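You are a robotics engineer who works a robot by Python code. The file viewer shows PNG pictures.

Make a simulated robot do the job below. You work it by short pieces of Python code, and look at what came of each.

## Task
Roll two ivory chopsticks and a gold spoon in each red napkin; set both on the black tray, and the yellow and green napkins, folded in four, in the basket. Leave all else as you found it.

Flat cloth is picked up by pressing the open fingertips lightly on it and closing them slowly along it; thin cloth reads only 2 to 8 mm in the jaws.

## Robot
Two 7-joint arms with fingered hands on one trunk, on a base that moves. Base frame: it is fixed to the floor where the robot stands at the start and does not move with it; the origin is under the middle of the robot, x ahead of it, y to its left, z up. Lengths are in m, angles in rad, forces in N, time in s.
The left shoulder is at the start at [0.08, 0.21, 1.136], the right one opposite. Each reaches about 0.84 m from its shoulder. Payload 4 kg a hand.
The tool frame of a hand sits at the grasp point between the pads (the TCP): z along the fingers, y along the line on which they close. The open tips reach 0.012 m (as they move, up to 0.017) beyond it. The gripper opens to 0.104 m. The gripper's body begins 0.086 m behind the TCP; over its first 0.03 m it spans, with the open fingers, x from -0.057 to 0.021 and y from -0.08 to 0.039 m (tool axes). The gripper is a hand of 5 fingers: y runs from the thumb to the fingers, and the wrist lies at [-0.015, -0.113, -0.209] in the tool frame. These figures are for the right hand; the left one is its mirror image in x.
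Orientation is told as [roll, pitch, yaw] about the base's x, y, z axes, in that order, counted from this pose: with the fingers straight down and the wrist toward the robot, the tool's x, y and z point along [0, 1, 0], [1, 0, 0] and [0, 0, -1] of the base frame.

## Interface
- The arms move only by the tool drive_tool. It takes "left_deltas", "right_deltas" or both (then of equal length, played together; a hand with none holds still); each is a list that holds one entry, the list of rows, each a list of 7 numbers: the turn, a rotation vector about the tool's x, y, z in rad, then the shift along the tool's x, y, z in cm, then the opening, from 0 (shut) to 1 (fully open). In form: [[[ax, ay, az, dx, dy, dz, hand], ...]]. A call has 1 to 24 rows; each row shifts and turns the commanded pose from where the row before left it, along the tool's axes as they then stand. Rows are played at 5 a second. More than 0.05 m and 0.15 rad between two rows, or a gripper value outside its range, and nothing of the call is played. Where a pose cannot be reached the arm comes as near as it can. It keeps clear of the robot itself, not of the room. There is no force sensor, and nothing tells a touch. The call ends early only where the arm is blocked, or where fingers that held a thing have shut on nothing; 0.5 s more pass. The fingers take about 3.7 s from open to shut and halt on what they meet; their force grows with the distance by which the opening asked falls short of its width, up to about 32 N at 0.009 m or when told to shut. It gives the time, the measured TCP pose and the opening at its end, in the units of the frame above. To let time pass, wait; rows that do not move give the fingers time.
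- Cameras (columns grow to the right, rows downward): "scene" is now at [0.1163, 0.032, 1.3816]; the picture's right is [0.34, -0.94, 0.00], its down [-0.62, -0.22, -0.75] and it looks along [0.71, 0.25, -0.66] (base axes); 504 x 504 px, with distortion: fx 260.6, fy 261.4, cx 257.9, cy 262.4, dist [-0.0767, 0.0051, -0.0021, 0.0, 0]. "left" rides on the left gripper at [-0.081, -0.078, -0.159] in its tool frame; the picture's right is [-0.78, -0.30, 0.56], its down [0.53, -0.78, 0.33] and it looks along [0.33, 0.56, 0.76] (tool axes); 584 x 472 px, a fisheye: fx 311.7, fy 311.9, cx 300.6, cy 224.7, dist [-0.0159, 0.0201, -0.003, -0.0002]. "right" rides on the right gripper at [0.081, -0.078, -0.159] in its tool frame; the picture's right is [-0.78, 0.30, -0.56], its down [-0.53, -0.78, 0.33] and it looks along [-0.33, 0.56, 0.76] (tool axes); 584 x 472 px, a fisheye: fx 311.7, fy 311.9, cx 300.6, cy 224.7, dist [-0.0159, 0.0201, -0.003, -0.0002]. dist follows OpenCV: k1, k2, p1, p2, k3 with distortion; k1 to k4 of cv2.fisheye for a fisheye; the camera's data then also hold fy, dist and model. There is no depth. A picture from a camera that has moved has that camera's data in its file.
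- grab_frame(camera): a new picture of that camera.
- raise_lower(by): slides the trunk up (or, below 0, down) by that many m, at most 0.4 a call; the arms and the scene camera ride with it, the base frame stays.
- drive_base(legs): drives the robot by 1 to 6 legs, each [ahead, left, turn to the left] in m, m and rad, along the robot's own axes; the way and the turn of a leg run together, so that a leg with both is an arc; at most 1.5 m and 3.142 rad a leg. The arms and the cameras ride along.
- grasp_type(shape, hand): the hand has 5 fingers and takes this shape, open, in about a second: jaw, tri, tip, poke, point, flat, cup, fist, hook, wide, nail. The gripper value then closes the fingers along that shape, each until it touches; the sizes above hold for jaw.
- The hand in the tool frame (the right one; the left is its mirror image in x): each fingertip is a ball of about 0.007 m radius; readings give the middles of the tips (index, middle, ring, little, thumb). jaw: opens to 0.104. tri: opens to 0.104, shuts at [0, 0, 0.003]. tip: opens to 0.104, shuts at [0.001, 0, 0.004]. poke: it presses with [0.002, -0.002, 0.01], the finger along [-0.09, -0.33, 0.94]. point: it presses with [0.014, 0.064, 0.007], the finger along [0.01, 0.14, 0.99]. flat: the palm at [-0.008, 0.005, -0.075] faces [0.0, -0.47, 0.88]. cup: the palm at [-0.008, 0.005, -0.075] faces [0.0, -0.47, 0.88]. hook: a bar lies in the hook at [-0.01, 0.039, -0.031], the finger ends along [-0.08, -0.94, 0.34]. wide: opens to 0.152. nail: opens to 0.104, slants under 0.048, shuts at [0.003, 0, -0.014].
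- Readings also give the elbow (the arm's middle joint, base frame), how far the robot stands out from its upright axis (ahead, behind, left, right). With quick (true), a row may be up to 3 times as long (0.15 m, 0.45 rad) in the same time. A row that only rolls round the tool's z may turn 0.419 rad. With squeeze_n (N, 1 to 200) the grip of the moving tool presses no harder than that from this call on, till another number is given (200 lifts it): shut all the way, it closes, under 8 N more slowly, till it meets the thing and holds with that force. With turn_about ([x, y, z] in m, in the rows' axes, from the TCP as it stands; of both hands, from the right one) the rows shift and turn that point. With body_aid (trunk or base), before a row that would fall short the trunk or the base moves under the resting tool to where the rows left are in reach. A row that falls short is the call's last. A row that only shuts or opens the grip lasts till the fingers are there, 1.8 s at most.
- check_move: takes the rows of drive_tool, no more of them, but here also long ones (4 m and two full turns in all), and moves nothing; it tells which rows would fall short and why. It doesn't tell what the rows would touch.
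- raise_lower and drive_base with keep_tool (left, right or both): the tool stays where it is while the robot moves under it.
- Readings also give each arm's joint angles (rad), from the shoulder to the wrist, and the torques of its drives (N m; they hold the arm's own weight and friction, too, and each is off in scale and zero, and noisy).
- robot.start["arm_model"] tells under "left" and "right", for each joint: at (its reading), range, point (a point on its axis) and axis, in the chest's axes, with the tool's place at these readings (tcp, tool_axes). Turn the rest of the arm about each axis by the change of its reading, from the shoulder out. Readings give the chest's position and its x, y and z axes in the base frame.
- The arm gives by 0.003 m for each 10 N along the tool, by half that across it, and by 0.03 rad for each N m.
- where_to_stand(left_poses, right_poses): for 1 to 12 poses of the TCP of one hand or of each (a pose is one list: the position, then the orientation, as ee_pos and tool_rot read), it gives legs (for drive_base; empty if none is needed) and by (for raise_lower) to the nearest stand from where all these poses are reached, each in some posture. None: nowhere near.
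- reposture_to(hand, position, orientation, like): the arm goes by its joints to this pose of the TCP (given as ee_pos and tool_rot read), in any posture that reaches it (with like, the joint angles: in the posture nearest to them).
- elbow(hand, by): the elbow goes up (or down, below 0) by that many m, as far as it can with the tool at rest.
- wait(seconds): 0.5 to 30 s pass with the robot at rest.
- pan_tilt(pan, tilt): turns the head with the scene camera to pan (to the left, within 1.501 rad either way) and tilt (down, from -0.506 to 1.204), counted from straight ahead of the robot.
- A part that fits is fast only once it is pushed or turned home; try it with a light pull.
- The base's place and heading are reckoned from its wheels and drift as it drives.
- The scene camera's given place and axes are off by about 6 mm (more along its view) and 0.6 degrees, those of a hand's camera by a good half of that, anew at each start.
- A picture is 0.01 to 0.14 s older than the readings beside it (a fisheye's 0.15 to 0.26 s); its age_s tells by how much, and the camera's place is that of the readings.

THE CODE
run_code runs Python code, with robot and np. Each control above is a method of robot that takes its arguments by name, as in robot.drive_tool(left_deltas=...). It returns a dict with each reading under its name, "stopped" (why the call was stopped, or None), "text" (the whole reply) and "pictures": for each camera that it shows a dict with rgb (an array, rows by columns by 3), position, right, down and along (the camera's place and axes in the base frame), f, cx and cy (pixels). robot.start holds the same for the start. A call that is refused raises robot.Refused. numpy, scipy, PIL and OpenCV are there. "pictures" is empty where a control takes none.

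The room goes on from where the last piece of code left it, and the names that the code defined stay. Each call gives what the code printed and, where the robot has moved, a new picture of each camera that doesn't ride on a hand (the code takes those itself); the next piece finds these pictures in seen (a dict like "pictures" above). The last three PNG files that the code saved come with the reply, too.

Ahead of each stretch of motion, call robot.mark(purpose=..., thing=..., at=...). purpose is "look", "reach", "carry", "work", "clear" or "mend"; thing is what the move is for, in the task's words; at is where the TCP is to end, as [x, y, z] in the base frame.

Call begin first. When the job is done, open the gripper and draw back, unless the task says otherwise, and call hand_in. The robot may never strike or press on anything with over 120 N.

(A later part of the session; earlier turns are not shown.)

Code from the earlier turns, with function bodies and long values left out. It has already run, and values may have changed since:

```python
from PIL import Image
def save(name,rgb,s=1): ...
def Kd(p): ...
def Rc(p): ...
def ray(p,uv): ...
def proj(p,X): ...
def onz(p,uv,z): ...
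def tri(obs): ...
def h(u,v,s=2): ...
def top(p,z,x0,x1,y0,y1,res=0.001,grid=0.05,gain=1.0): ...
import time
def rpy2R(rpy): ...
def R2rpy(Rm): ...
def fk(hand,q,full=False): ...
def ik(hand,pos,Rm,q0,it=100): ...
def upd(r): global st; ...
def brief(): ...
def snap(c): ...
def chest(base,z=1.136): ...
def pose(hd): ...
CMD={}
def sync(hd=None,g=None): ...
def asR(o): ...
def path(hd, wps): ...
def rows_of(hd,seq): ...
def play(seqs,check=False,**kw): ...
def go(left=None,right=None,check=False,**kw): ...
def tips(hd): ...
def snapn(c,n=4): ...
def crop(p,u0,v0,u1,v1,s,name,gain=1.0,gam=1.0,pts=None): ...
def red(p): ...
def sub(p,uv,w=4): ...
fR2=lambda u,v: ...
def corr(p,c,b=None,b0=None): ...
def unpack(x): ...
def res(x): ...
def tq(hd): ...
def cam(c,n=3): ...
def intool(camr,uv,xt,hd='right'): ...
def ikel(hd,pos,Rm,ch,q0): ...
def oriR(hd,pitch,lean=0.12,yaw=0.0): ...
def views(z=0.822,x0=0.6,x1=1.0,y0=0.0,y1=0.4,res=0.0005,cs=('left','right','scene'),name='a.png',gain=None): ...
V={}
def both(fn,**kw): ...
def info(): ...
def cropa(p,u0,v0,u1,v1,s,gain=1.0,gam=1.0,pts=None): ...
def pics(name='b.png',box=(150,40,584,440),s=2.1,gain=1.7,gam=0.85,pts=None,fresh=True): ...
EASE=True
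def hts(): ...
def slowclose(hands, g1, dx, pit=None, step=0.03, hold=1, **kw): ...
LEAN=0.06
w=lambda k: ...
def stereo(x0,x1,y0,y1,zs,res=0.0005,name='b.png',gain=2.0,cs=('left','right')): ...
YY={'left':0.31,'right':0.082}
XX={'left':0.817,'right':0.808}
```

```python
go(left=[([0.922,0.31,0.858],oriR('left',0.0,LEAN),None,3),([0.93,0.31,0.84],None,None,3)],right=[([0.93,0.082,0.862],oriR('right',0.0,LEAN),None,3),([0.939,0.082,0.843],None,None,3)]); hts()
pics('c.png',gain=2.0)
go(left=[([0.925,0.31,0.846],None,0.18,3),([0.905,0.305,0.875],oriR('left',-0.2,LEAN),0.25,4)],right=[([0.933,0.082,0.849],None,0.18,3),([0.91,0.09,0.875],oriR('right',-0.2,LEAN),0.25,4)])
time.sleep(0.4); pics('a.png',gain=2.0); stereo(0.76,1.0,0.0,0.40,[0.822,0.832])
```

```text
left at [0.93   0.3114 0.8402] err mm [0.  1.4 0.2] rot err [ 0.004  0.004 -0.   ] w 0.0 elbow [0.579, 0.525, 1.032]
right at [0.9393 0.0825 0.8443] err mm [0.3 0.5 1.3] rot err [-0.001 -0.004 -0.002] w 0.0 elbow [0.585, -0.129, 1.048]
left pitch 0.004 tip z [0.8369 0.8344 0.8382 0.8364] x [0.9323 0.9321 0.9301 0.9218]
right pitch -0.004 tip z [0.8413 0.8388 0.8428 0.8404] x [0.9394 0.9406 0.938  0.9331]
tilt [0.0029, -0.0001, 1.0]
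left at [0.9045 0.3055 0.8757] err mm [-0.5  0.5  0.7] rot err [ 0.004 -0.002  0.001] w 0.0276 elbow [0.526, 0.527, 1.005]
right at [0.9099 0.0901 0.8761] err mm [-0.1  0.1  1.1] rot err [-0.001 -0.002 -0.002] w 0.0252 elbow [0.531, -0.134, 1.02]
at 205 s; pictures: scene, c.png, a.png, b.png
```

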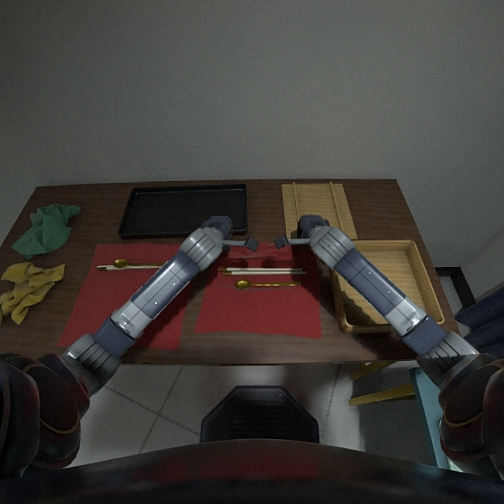

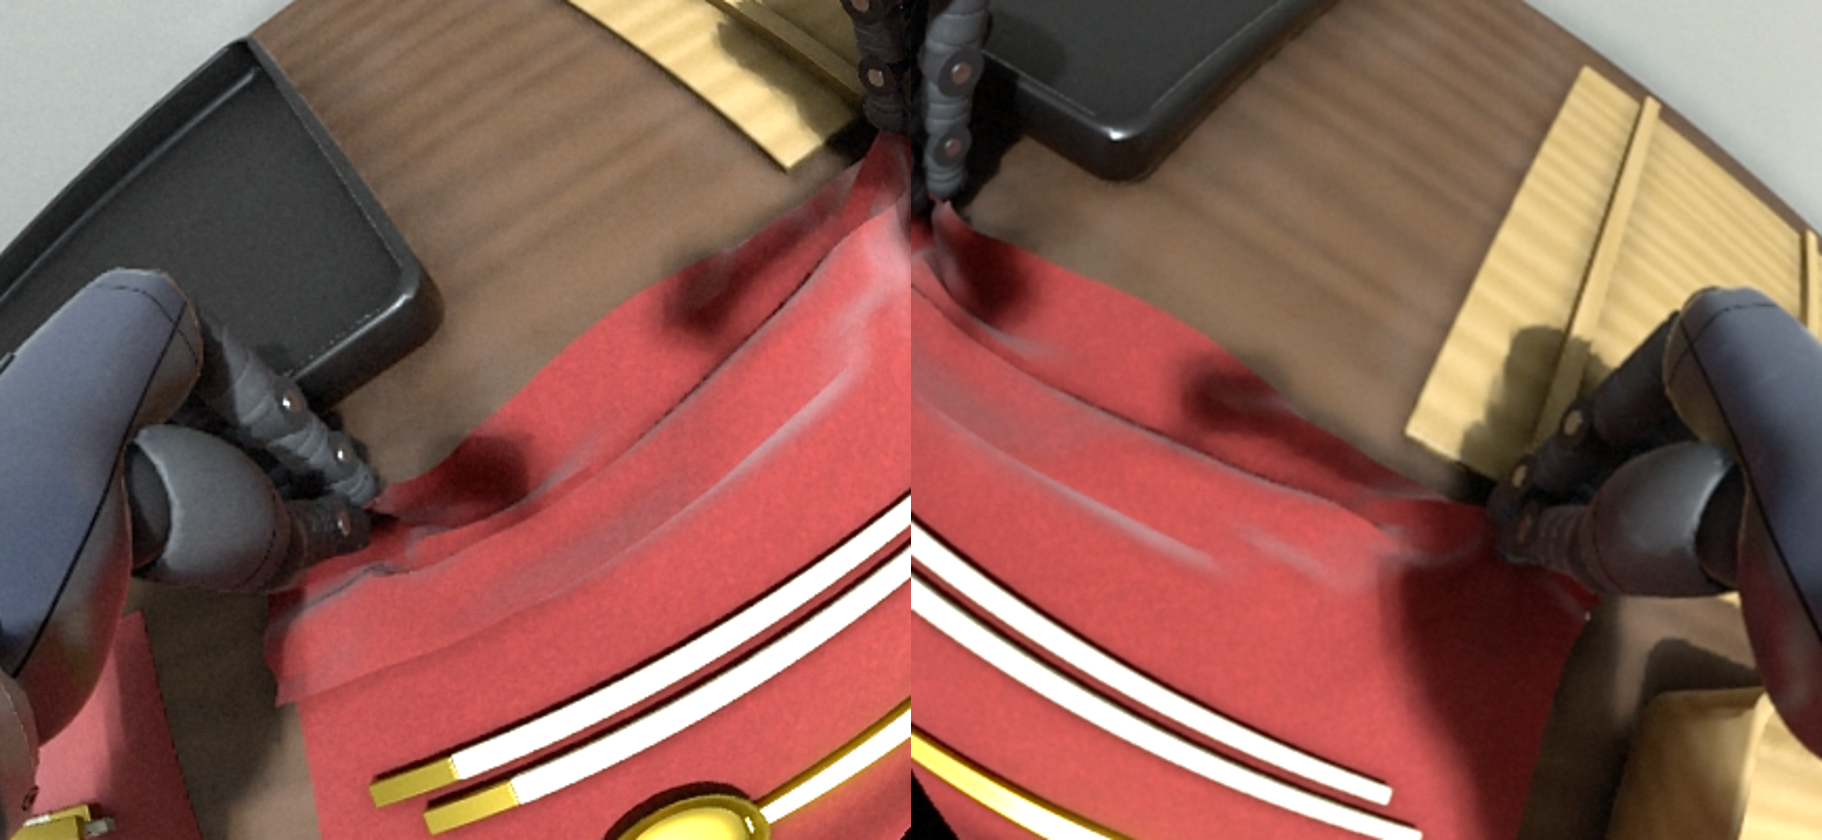

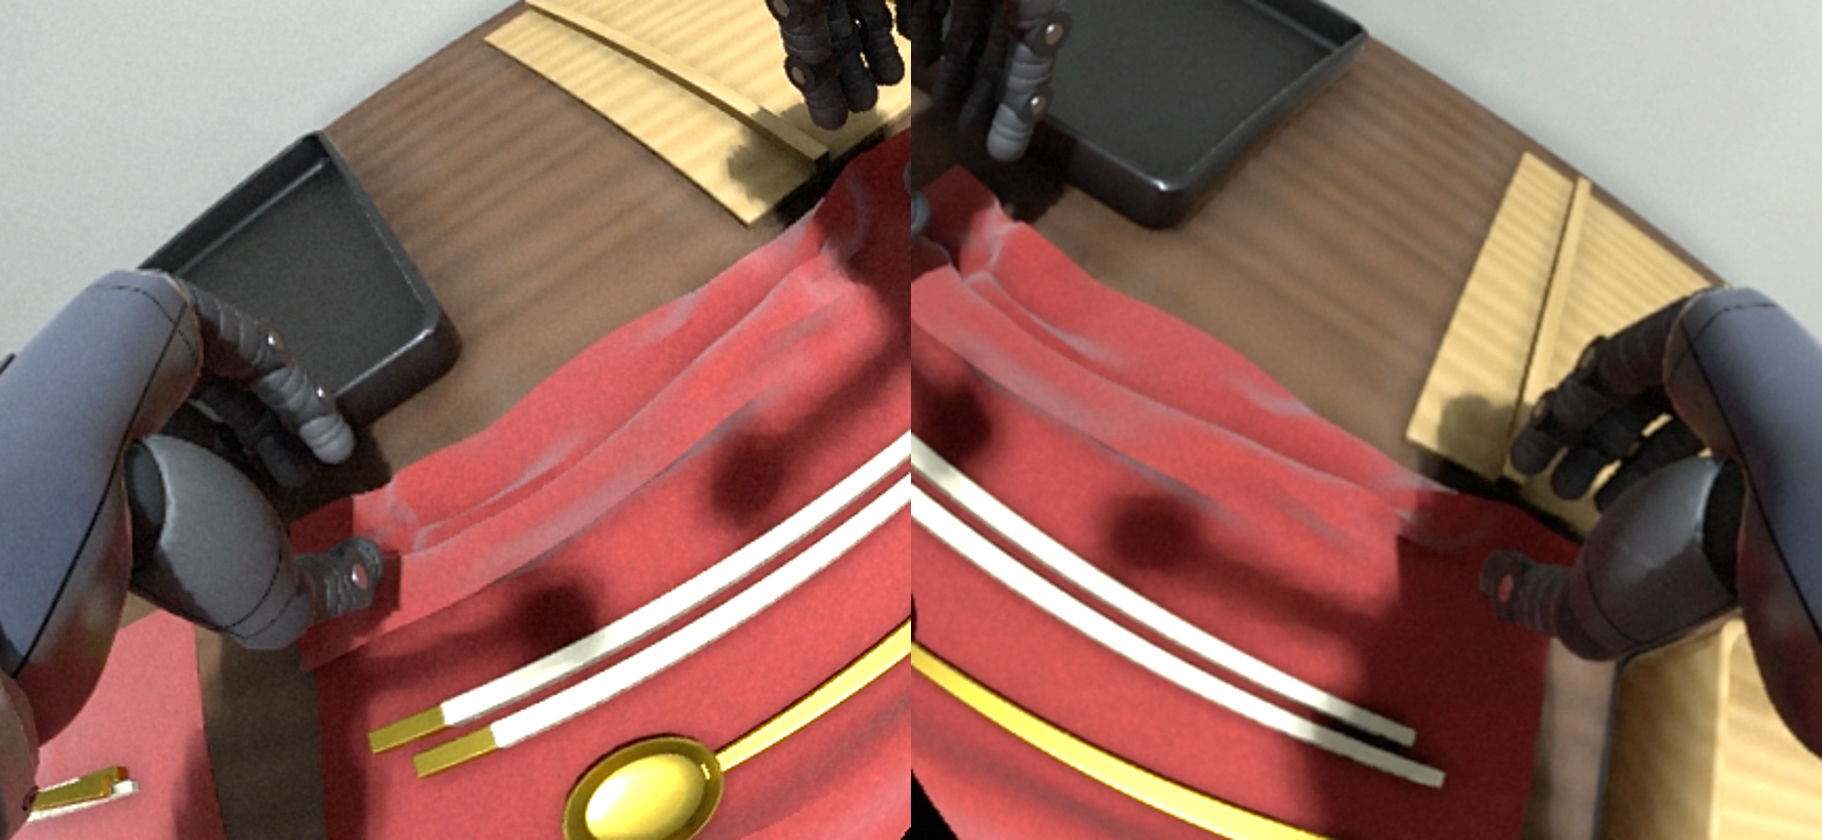

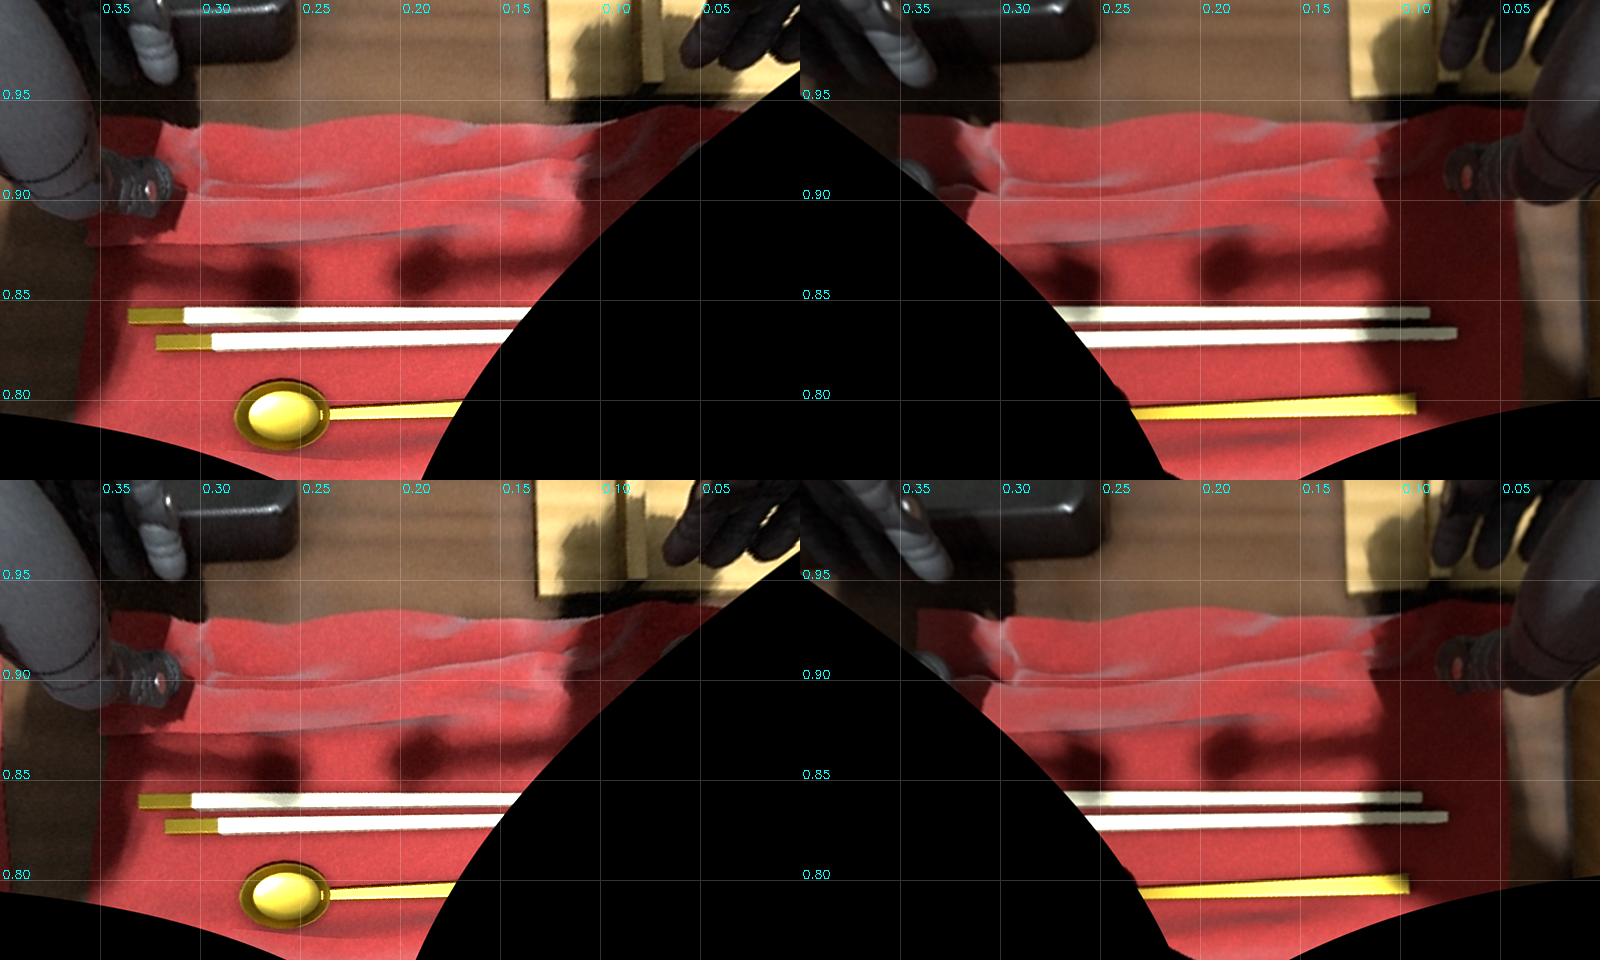

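```python
robot.mark(purpose='work',thing='red napkin',at=[0.878,0.105,0.83])
LEAN=0.1; YY={'left':0.295,'right':0.105}; XX={'left':0.899,'right':0.902}
both(lambda k:[([XX[k],YY[k],0.85],oriR(k,-0.015,LEAN),0.49,4),([XX[k],YY[k],0.8285],None,None,3)],squeeze_n=7); hts()
slowclose(['left','right'],0.16,[-0.016,0,0],{k:oriR(k,-0.01,LEAN) for k in YY},hold=2); hts()
pics('c.png',gain=2.0)
both(lambda k:[([XX[k]-0.017,YY[k],0.84],None,0.2,2),([XX[k]-0.02,YY[k],0.872],None,0.25,3)])
time.sleep(0.4); pics('a.png',gain=2.0); stereo(0.76,1.0,0.0,0.40,[0.822,0.837])
```

```text
left at [0.8986 0.2955 0.8326] err mm [-0.4  0.5  4.1] rot err [-0.003 -0.008 -0.   ] w 0.0504 elbow [0.547, 0.522, 1.012]
right at [0.9027 0.1052 0.8324] err mm [0.7 0.2 3.9] rot err [ 0.005 -0.008  0.003] w 0.0504 elbow [0.553, -0.124, 1.025]
left pitch -0.023 tip z [0.8306 0.8291 0.8311 0.8283] x [0.9305 0.931  0.9304 0.866 ]
right pitch -0.023 tip z [0.8295 0.8281 0.8302 0.8278] x [0.936  0.9351 0.9361 0.8694]
tilt [0.0014, -0.0001, 1.0]
left at [0.8848 0.2957 0.832 ] err mm [1.8 0.7 3.5] rot err [-0.001 -0.011 -0.002] w 0.015 elbow [0.535, 0.524, 1.007]
right at [0.8869 0.1057 0.8312] err mm [0.9 0.7 2.7] rot err [ 0.003 -0.007  0.003] w 0.0159 elbow [0.541, -0.128, 1.02]
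left pitch -0.021 tip z [0.8296 0.8282 0.8297 0.8302] x [0.8951 0.8992 0.8952 0.8741]
right pitch -0.017 tip z [0.8294 0.8282 0.8273 0.8301] x [0.898  0.9021 0.8984 0.8788]
tilt [0.0019, 0.0, 1.0]
left at [0.8797 0.2958 0.8726] err mm [0.7 0.8 0.6] rot err [-0.001 -0.004 -0.   ] w 0.0264 elbow [0.544, 0.531, 1.015]
right at [0.8821 0.1052 0.8732] err mm [0.1 0.2 1.2] rot err [ 0.003 -0.004  0.002] w 0.0252 elbow [0.547, -0.134, 1.027]
at 216 s; pictures: scene, c.png, a.png, b.png
```

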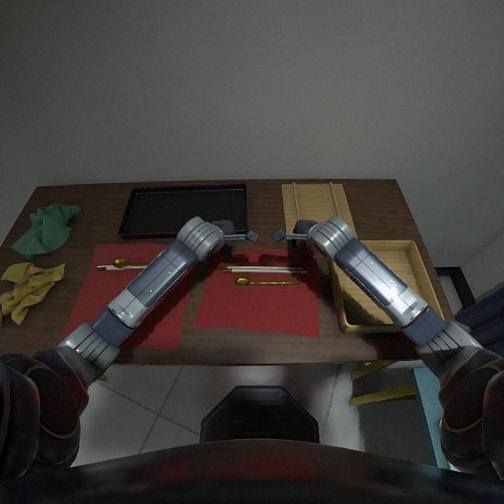

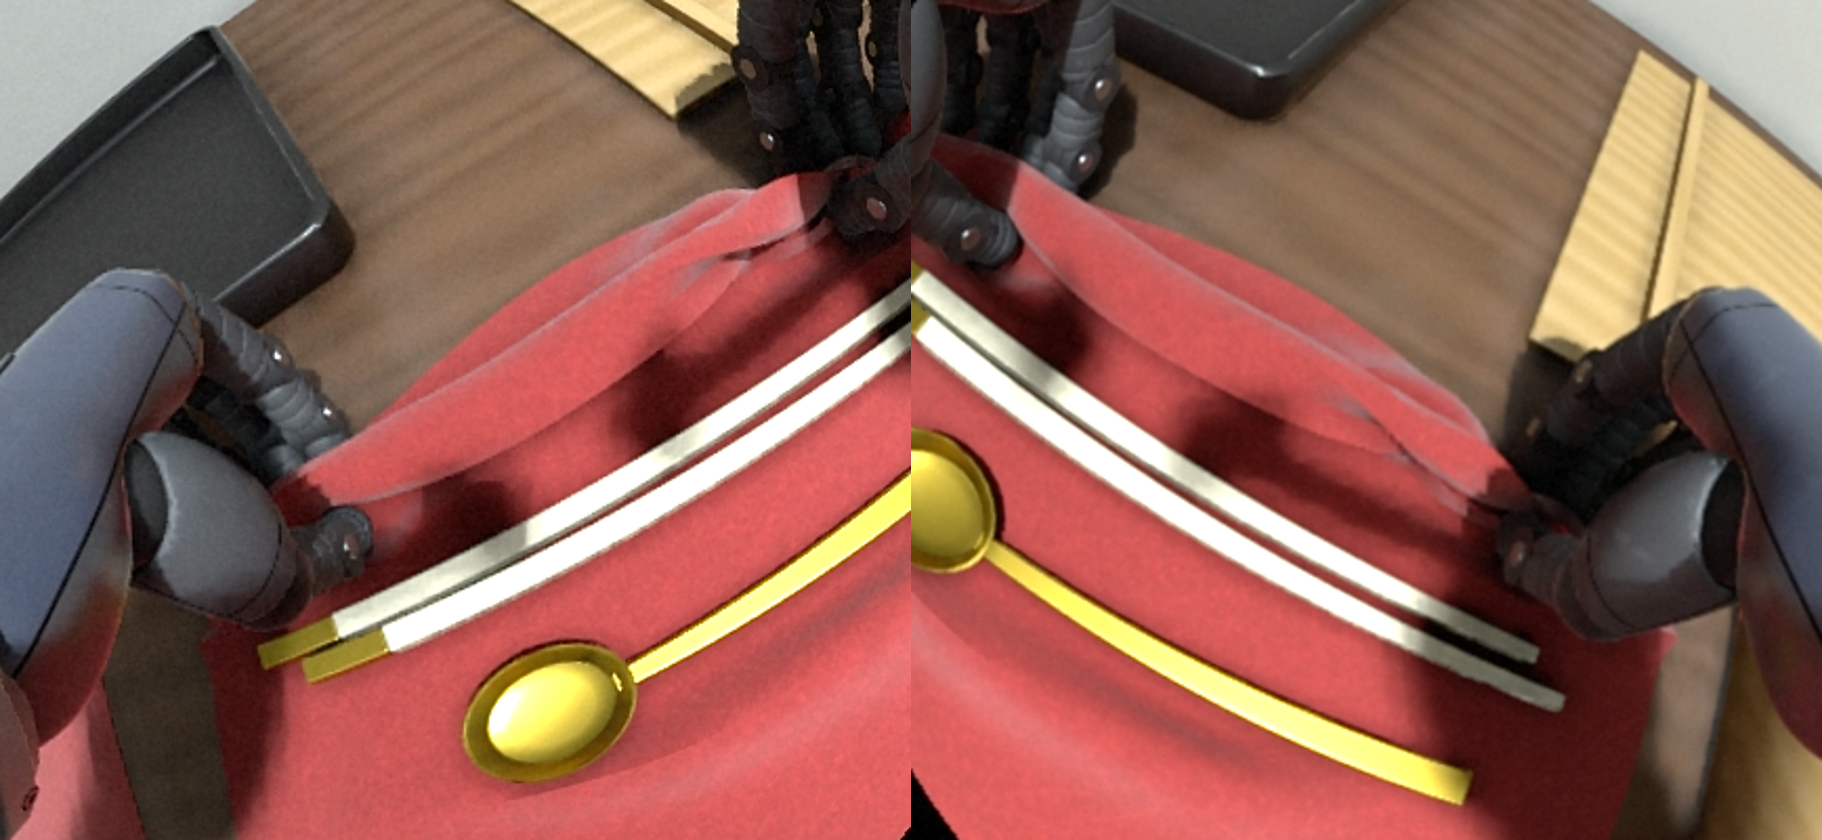

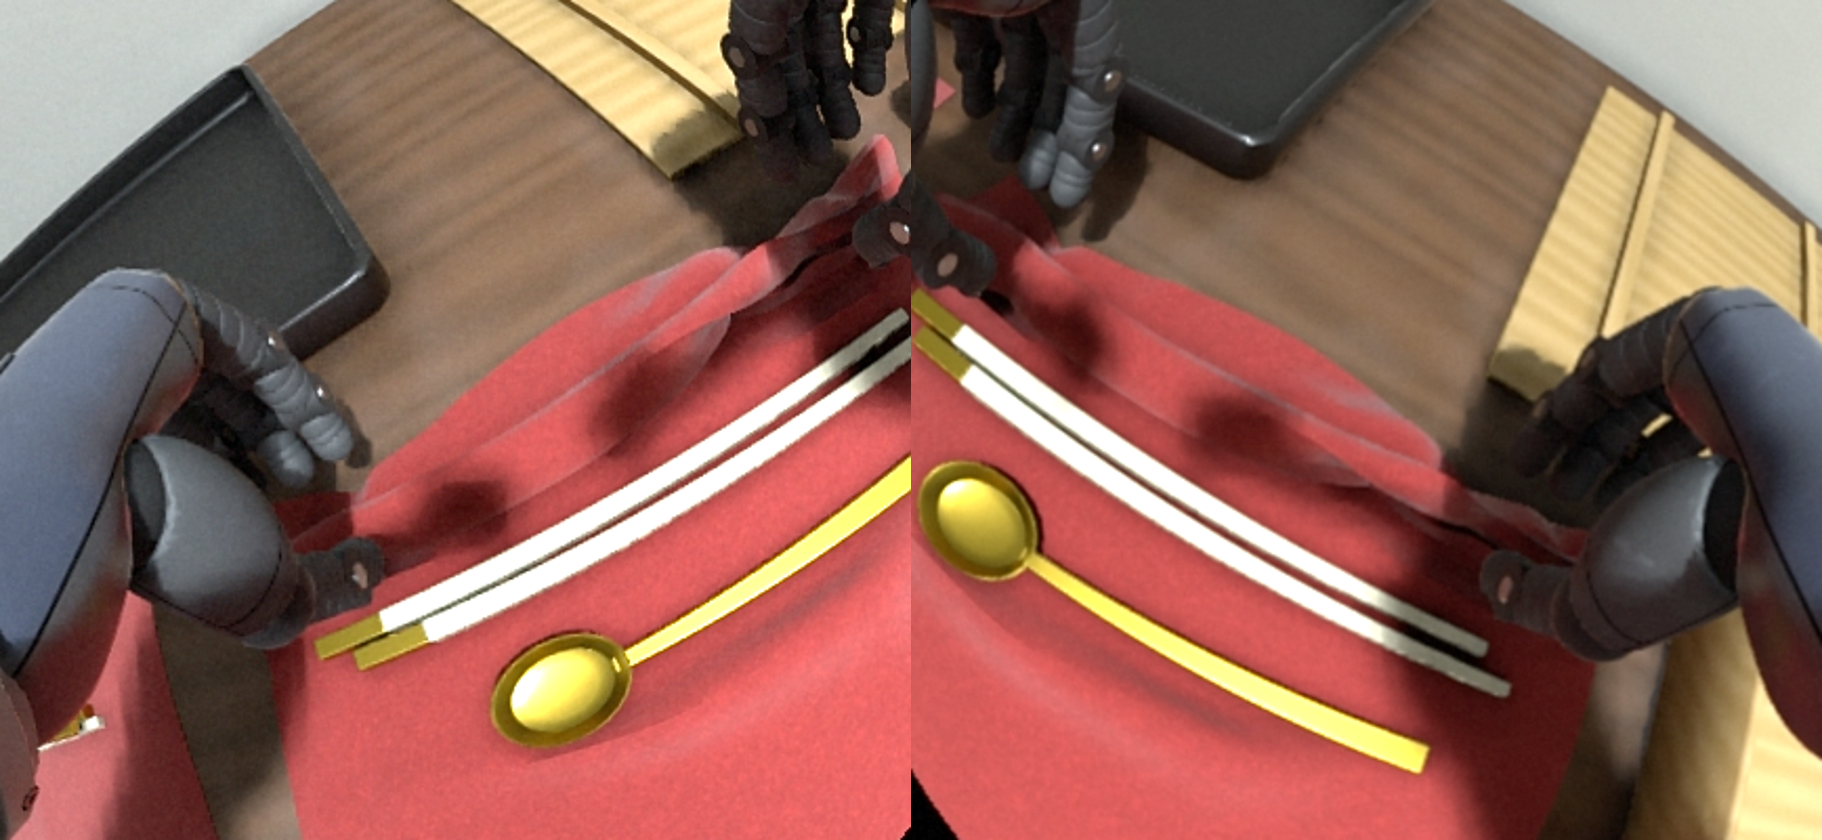

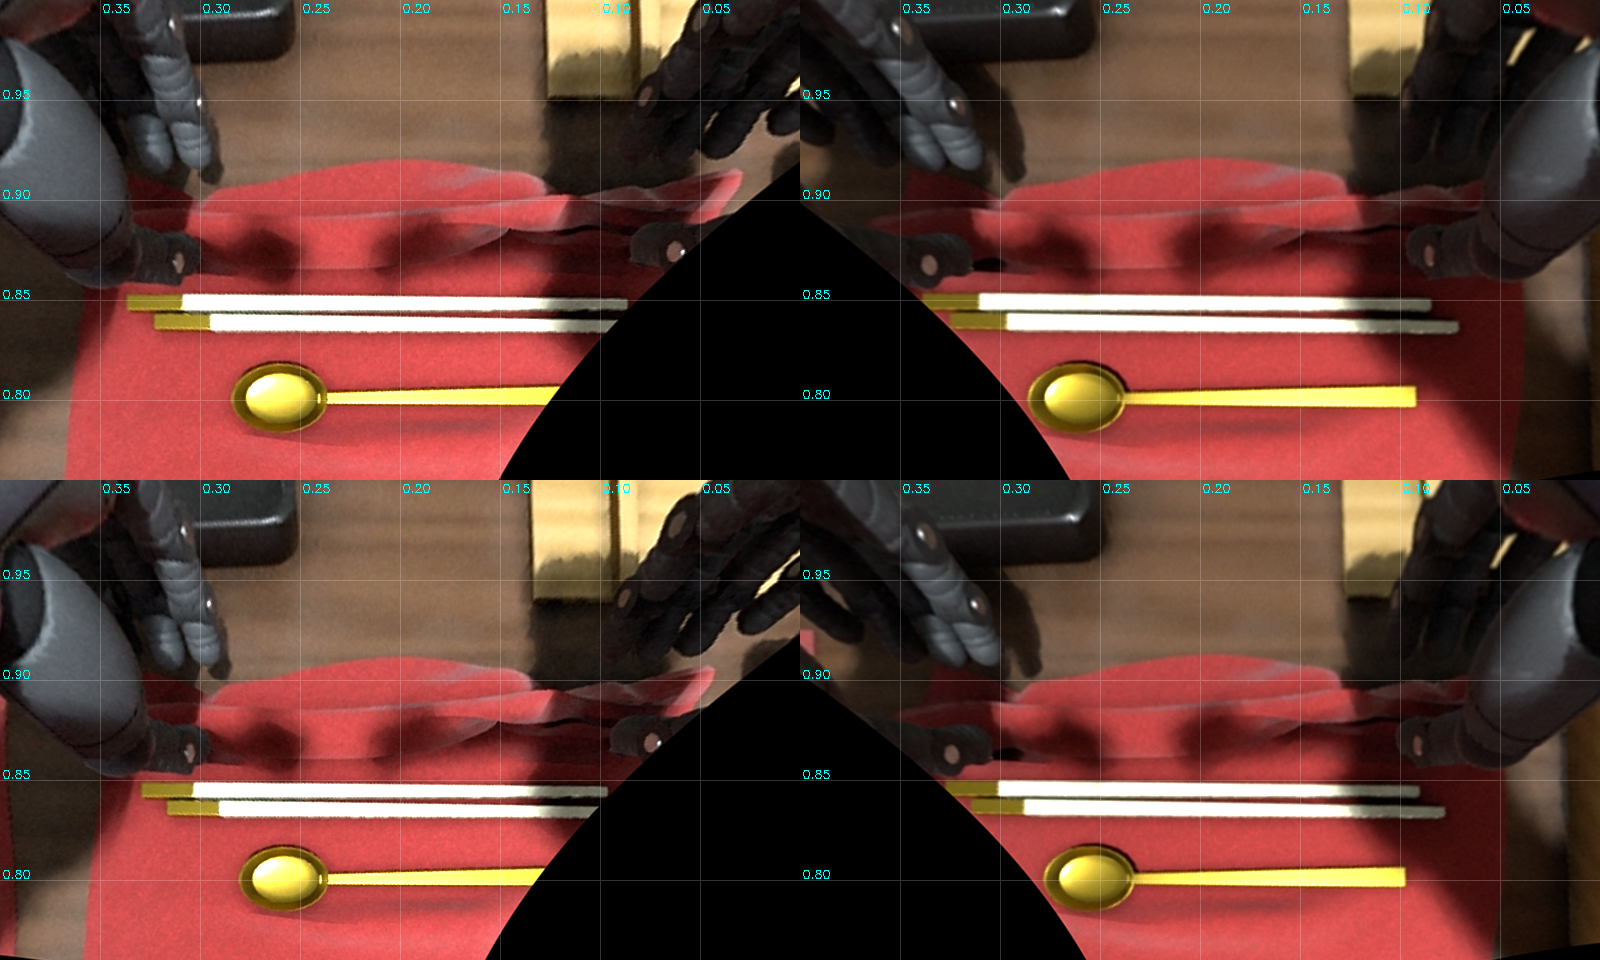

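```python
robot.mark(purpose='reach',thing='red napkin',at=[0.68,0.10,0.83])
LEAN=0.06; YY={'left':0.32,'right':0.105}; XX={'left':0.70,'right':0.68}
both(lambda k:[([0.80,(YY[k]+CMD[k][0][1])/2,0.882],None,0.35,4),([XX[k],YY[k],0.865],oriR(k,-0.01,LEAN),0.48,7)]); hts()
for c in ['left','right']: V[c]=cam(c)
stereo(0.58,0.94,0.0,0.40,[0.819])
```

```text
left at [0.7003 0.3211 0.8649] err mm [ 0.3  1.1 -0.1] rot err [ 0.002 -0.004  0.   ] w 0.0492 elbow [0.421, 0.597, 1.023]
right at [0.6806 0.1056 0.8652] err mm [0.6 0.6 0.2] rot err [ 0.001 -0.002 -0.002] w 0.0489 elbow [0.434, -0.191, 1.034]
left pitch -0.014 tip z [0.8613 0.8604 0.8636 0.8621] x [0.732  0.7332 0.7322 0.6674]
right pitch -0.012 tip z [0.8615 0.8613 0.8636 0.862 ] x [0.7123 0.7127 0.7125 0.6469]
tilt [0.0014, -0.0001, 1.0]
at 218 s; pictures: scene, b.png
```

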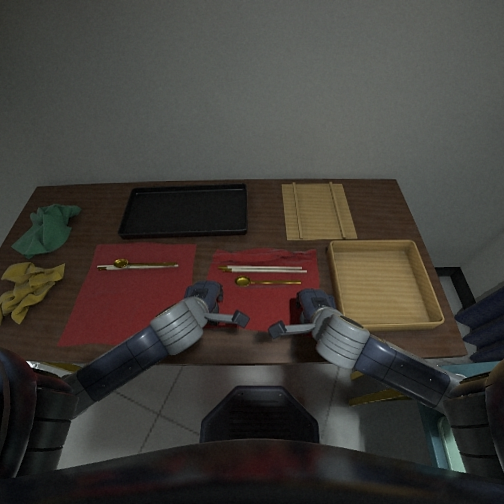

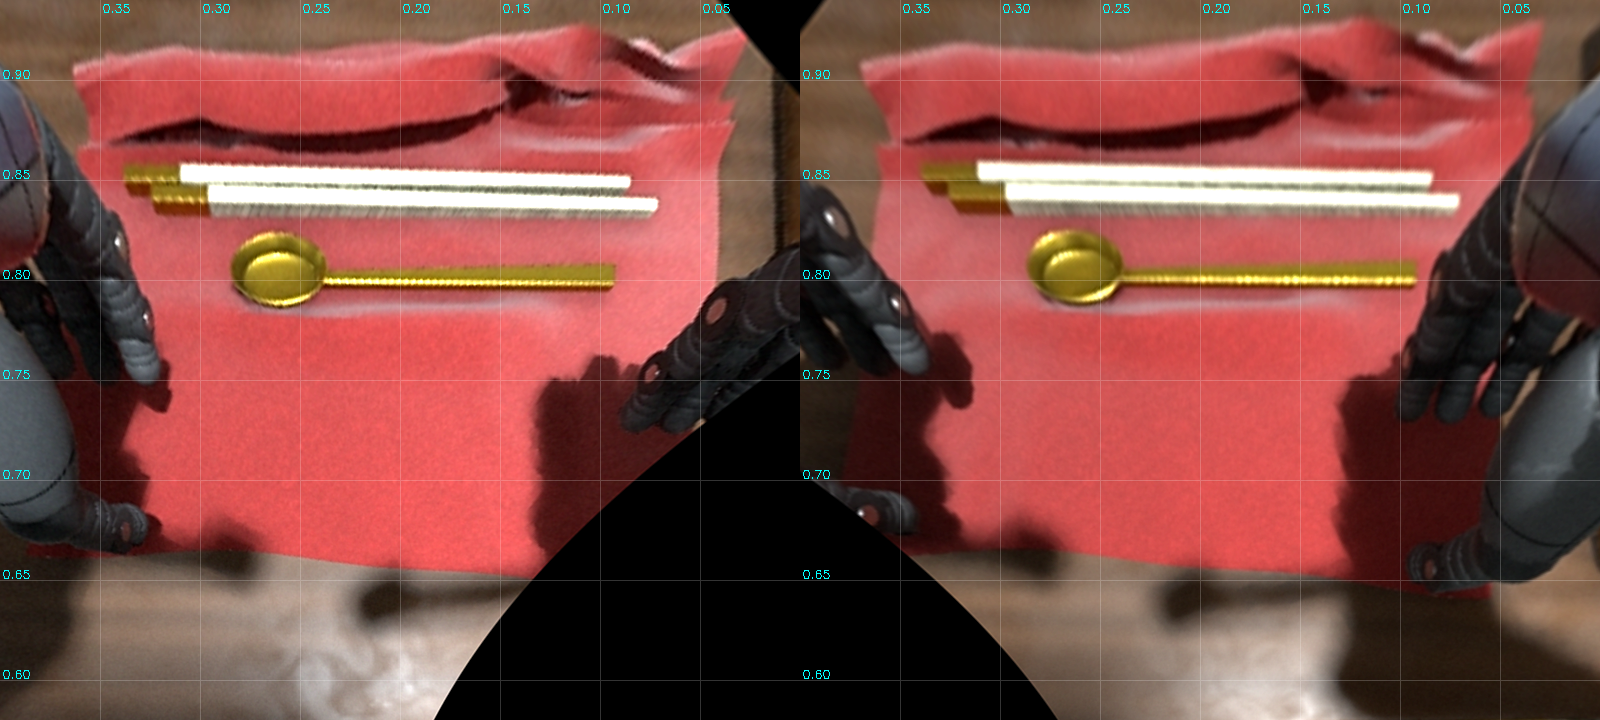

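```python
brief()
p=cam('scene',3)
from PIL import Image
Image.fromarray(p['rgb'].astype(np.uint8)).resize((1008,1008),Image.LANCZOS).save('s.png')
pics('h.png')
```

```text
left [0.7003, 0.3211, 0.8649] [-0.058, -0.014, 0.0] w 0.0492 q [1.504, 0.581, -2.342, 2.11, -0.122, -1.262, 1.045] elb [0.421, 0.597, 1.023]
right [0.6806, 0.1056, 0.8652] [0.061, -0.012, -0.002] w 0.0489 q [1.461, 0.637, -2.419, 2.149, -0.169, -1.295, 1.182] elb [0.434, -0.191, 1.034]
base [0.3456, 0.2112, 0.008] chest [0.3464, 0.2097, 1.2664] t 218.4
at 218 s; pictures: s.png, h.png
```

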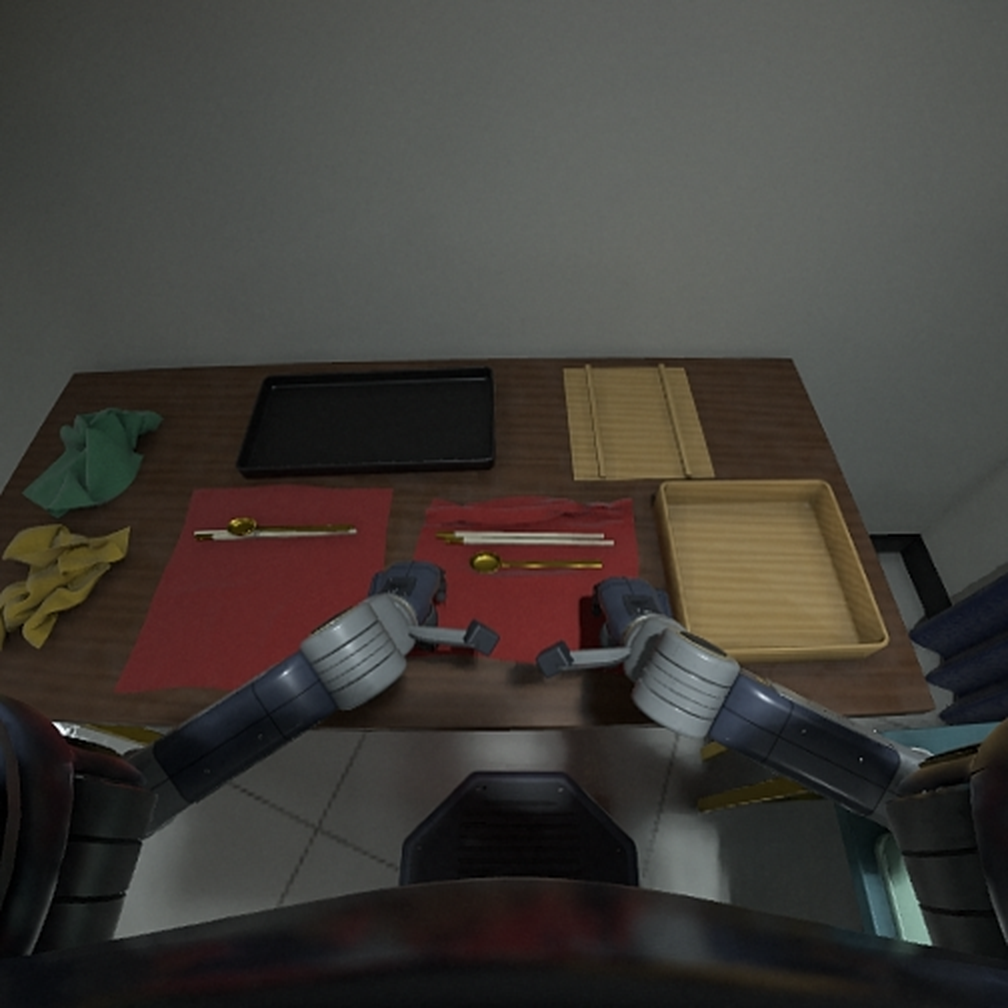

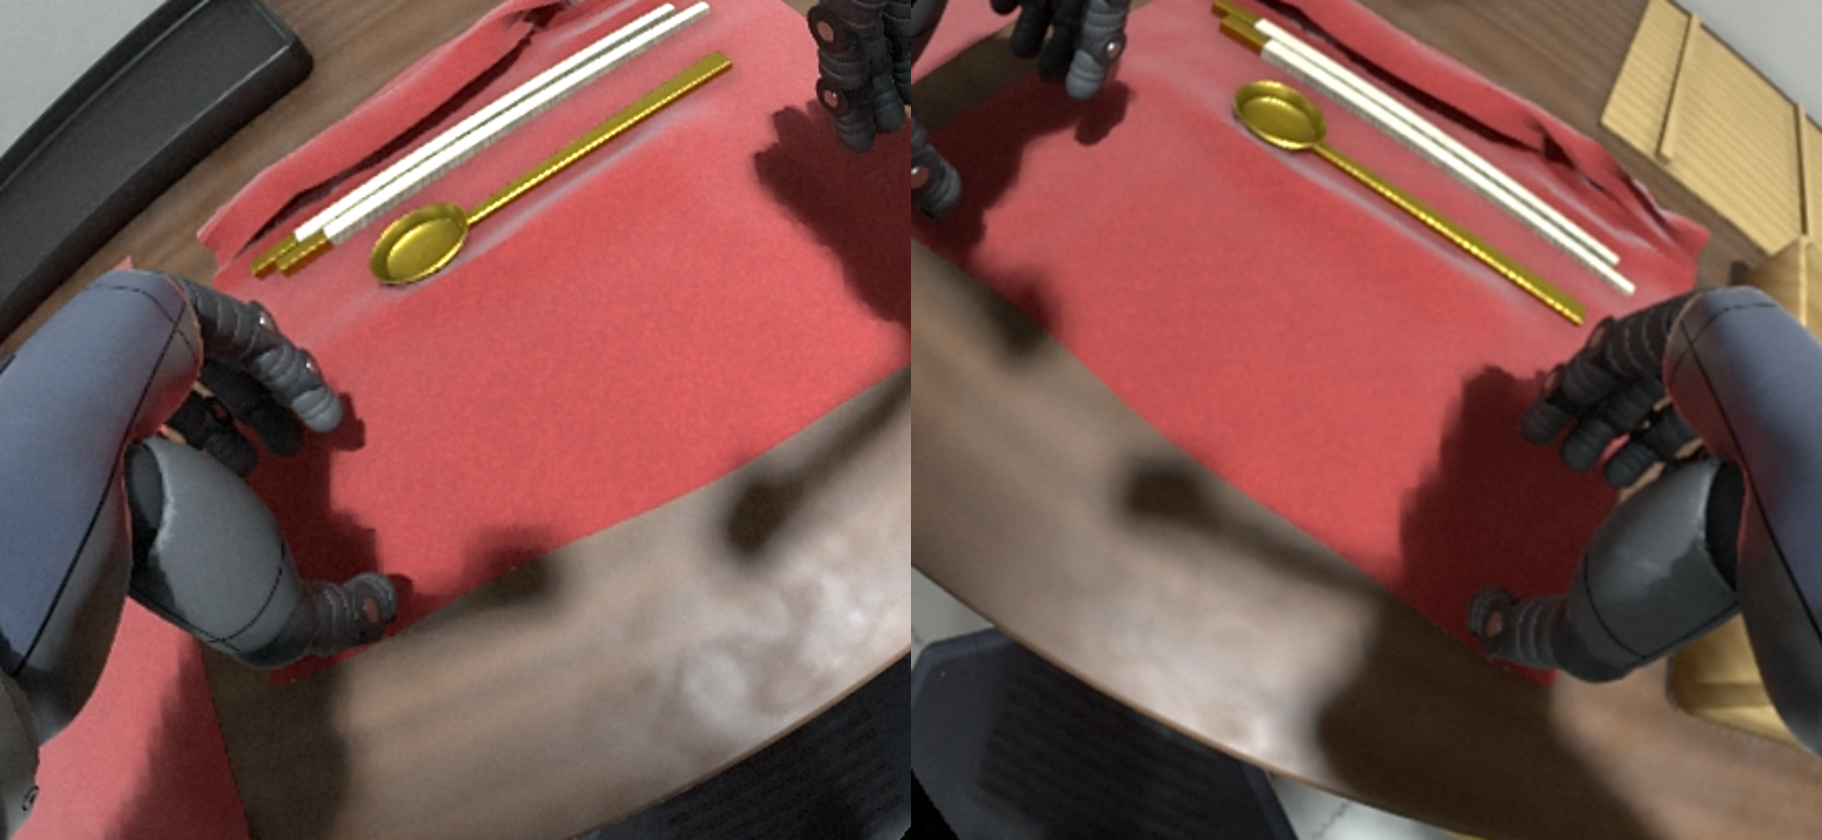

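```python
print(EASE, LEAN, XX, YY)
views(0.82,0.6,1.0,0.0,0.42,0.0007,name='a.png')
```

```text
True 0.06 {'left': 0.7, 'right': 0.68} {'left': 0.32, 'right': 0.105}
at 218 s; pictures: a.png
```

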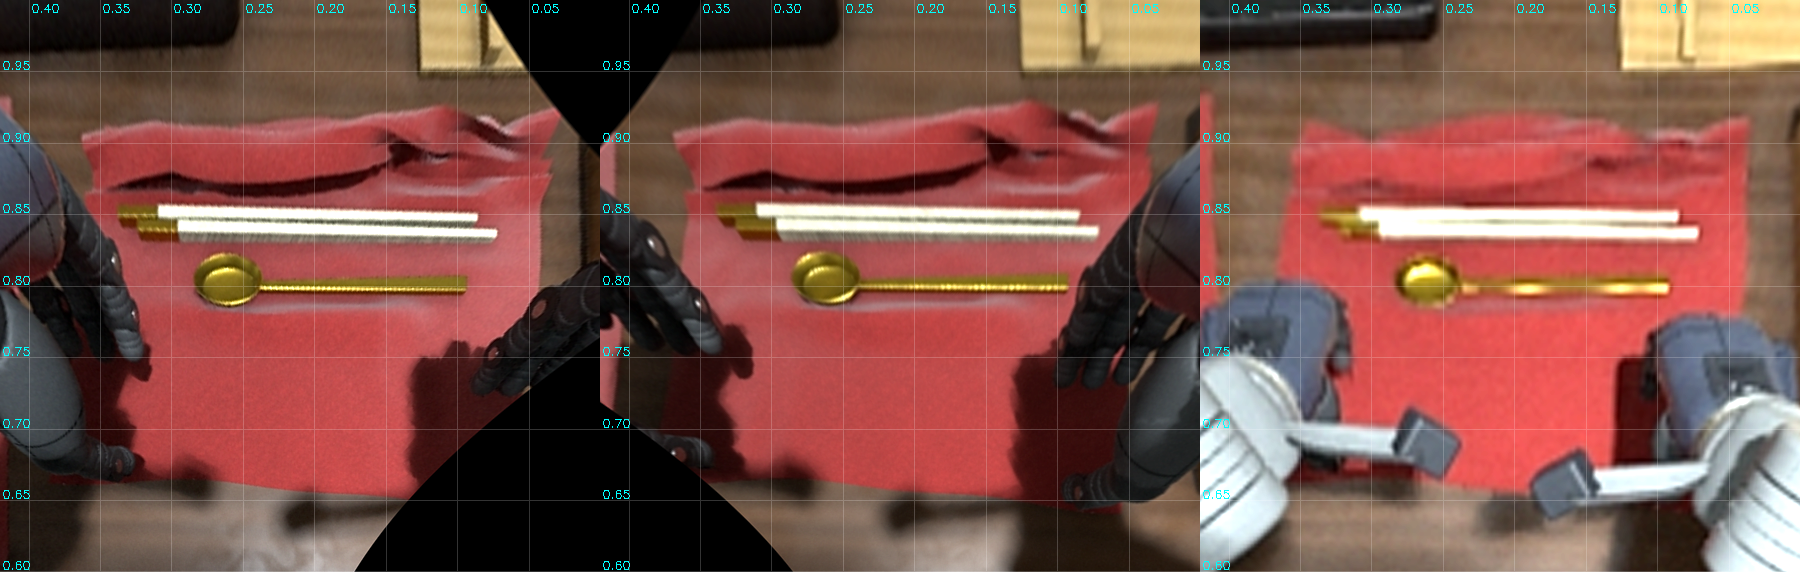

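```python
XX={'left':0.703,'right':0.686}
robot.mark(purpose='reach',thing='red napkin (right one), near edge',at=[0.695,0.21,0.8285])
both(lambda k:[([XX[k],YY[k],0.838],oriR(k,-0.01,LEAN),0.48,3),([XX[k],YY[k],0.8285],None,None,3)],squeeze_n=7)
hts(); info()
```

```text
left at [0.7035 0.3212 0.8324] err mm [0.5 1.2 3.9] rot err [ 0.002 -0.006  0.   ] w 0.0495 elbow [0.432, 0.607, 1.032]
right at [0.6863 0.1061 0.8323] err mm [0.3 1.1 3.8] rot err [ 0.005 -0.004 -0.002] w 0.0495 elbow [0.434, -0.19, 1.035]
left pitch -0.016 tip z [0.8288 0.828  0.8312 0.8295] x [0.7352 0.7364 0.7354 0.6706]
right pitch -0.014 tip z [0.8287 0.8284 0.8307 0.829 ] x [0.718  0.7184 0.7182 0.6526]
tilt [0.0002, -0.0001, 1.0]
left tq [-0.46  3.4   1.45  2.59  0.27 -0.16  0.03] tips [[31.6, 4.4], [32.8, 4.3], [31.9, 0.1], [-32.9, 2.4]]
right tq [-0.51  2.37 -0.27  3.08 -0.01  0.12  0.14] tips [[31.6, 4.4], [32.1, 3.6], [31.9, 0.2], [-33.7, 2.8]]
tilt [0.0002, -0.0001, 1.0] t 219.9
at 220 s; pictures: scene
```

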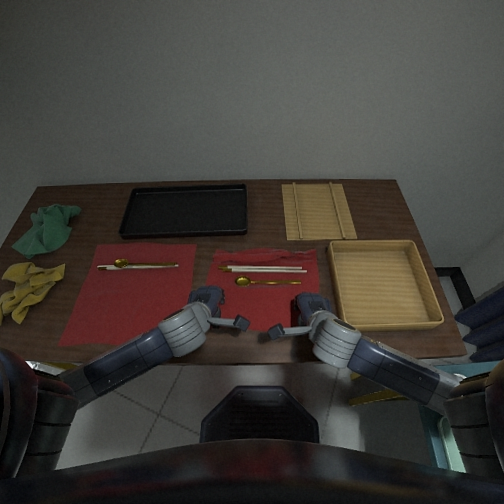

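```python
slowclose(['left','right'],0.14,[0,0,0],step=0.05,hold=1,squeeze_n=7)
hts()
pics('b.png')
```

```text
left at [0.7043 0.3209 0.8311] err mm [1.3 0.9 2.6] rot err [ 0.002 -0.009 -0.002] w 0.021 elbow [0.432, 0.607, 1.031]
right at [0.6875 0.1058 0.8311] err mm [1.5 0.8 2.6] rot err [ 0.003 -0.009  0.   ] w 0.0192 elbow [0.434, -0.191, 1.035]
left pitch -0.019 tip z [0.8282 0.8278 0.8304 0.8292] x [0.7178 0.7236 0.7188 0.6953]
right pitch -0.019 tip z [0.8289 0.8276 0.8295 0.8298] x [0.7003 0.7034 0.7003 0.679 ]
tilt [0.001, 0.0, 1.0]
at 223 s; pictures: scene, b.png
```

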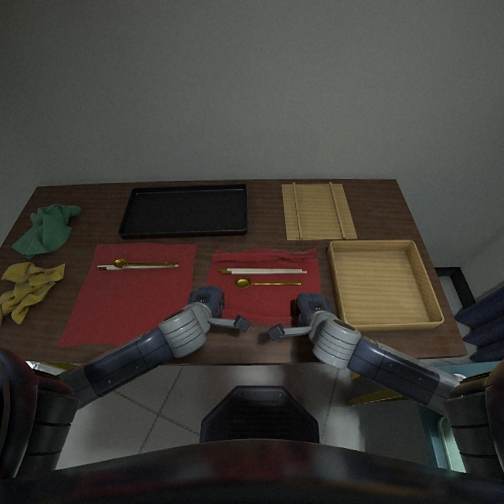

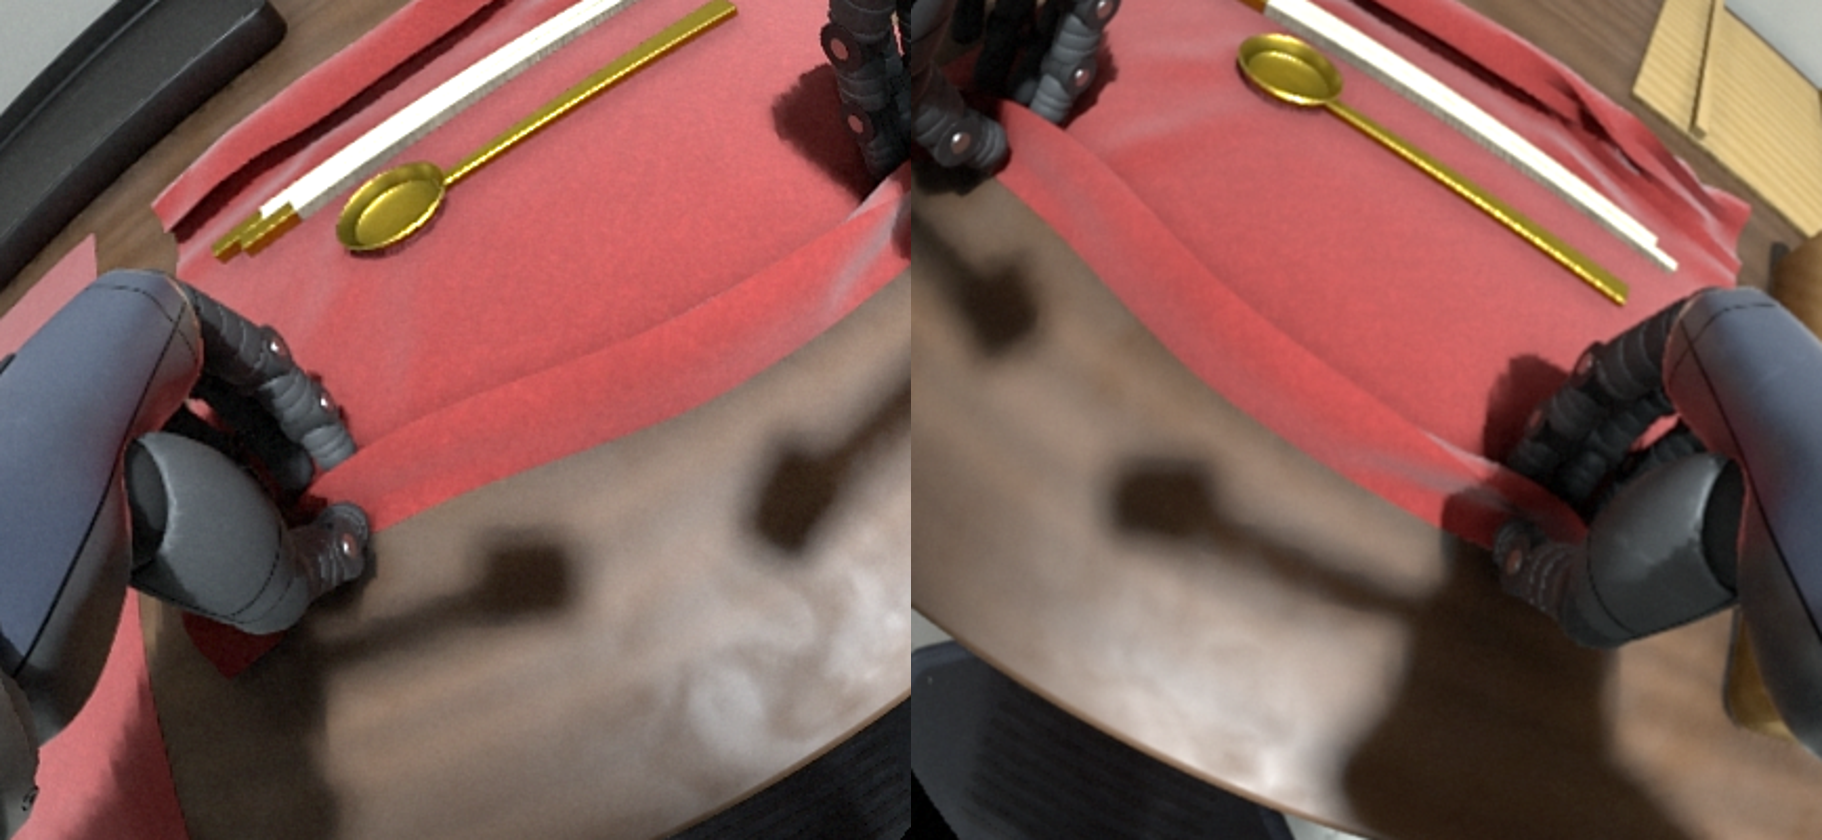

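```python
both(lambda k:[(None,None,0.0,1)],squeeze_n=7)
hts()
robot.mark(purpose='work',thing='red napkin (right one): fold the near side over the cutlery',at=[0.70,0.21,0.87])
both(lambda k:[([XX[k]-0.006,YY[k],0.85],None,None,3),([XX[k]-0.012,YY[k],0.875],None,None,2)])
pics('b.png')
```

```text
left at [0.7044 0.3209 0.8313] err mm [1.4 0.9 2.8] rot err [ 0.002 -0.009 -0.002] w 0.0147 elbow [0.432, 0.606, 1.031]
right at [0.6874 0.1057 0.8308] err mm [1.4 0.7 2.3] rot err [ 0.003 -0.008  0.   ] w 0.0132 elbow [0.434, -0.191, 1.035]
left pitch -0.019 tip z [0.8289 0.8276 0.8302 0.8301] x [0.7153 0.7191 0.7154 0.6983]
right pitch -0.018 tip z [0.8282 0.8276 0.8305 0.8306] x [0.6965 0.6989 0.6966 0.6826]
tilt [0.001, 0.0, 1.0]
left at [0.6906 0.3217 0.8749] err mm [-0.4  1.7 -0.1] rot err [ 0.002 -0.004  0.   ] w 0.0102 elbow [0.433, 0.611, 1.034]
right at [0.6744 0.1055 0.8754] err mm [0.4 0.5 0.4] rot err [ 0.003 -0.002 -0.002] w 0.0102 elbow [0.435, -0.194, 1.037]
at 225 s; pictures: scene, b.png
```

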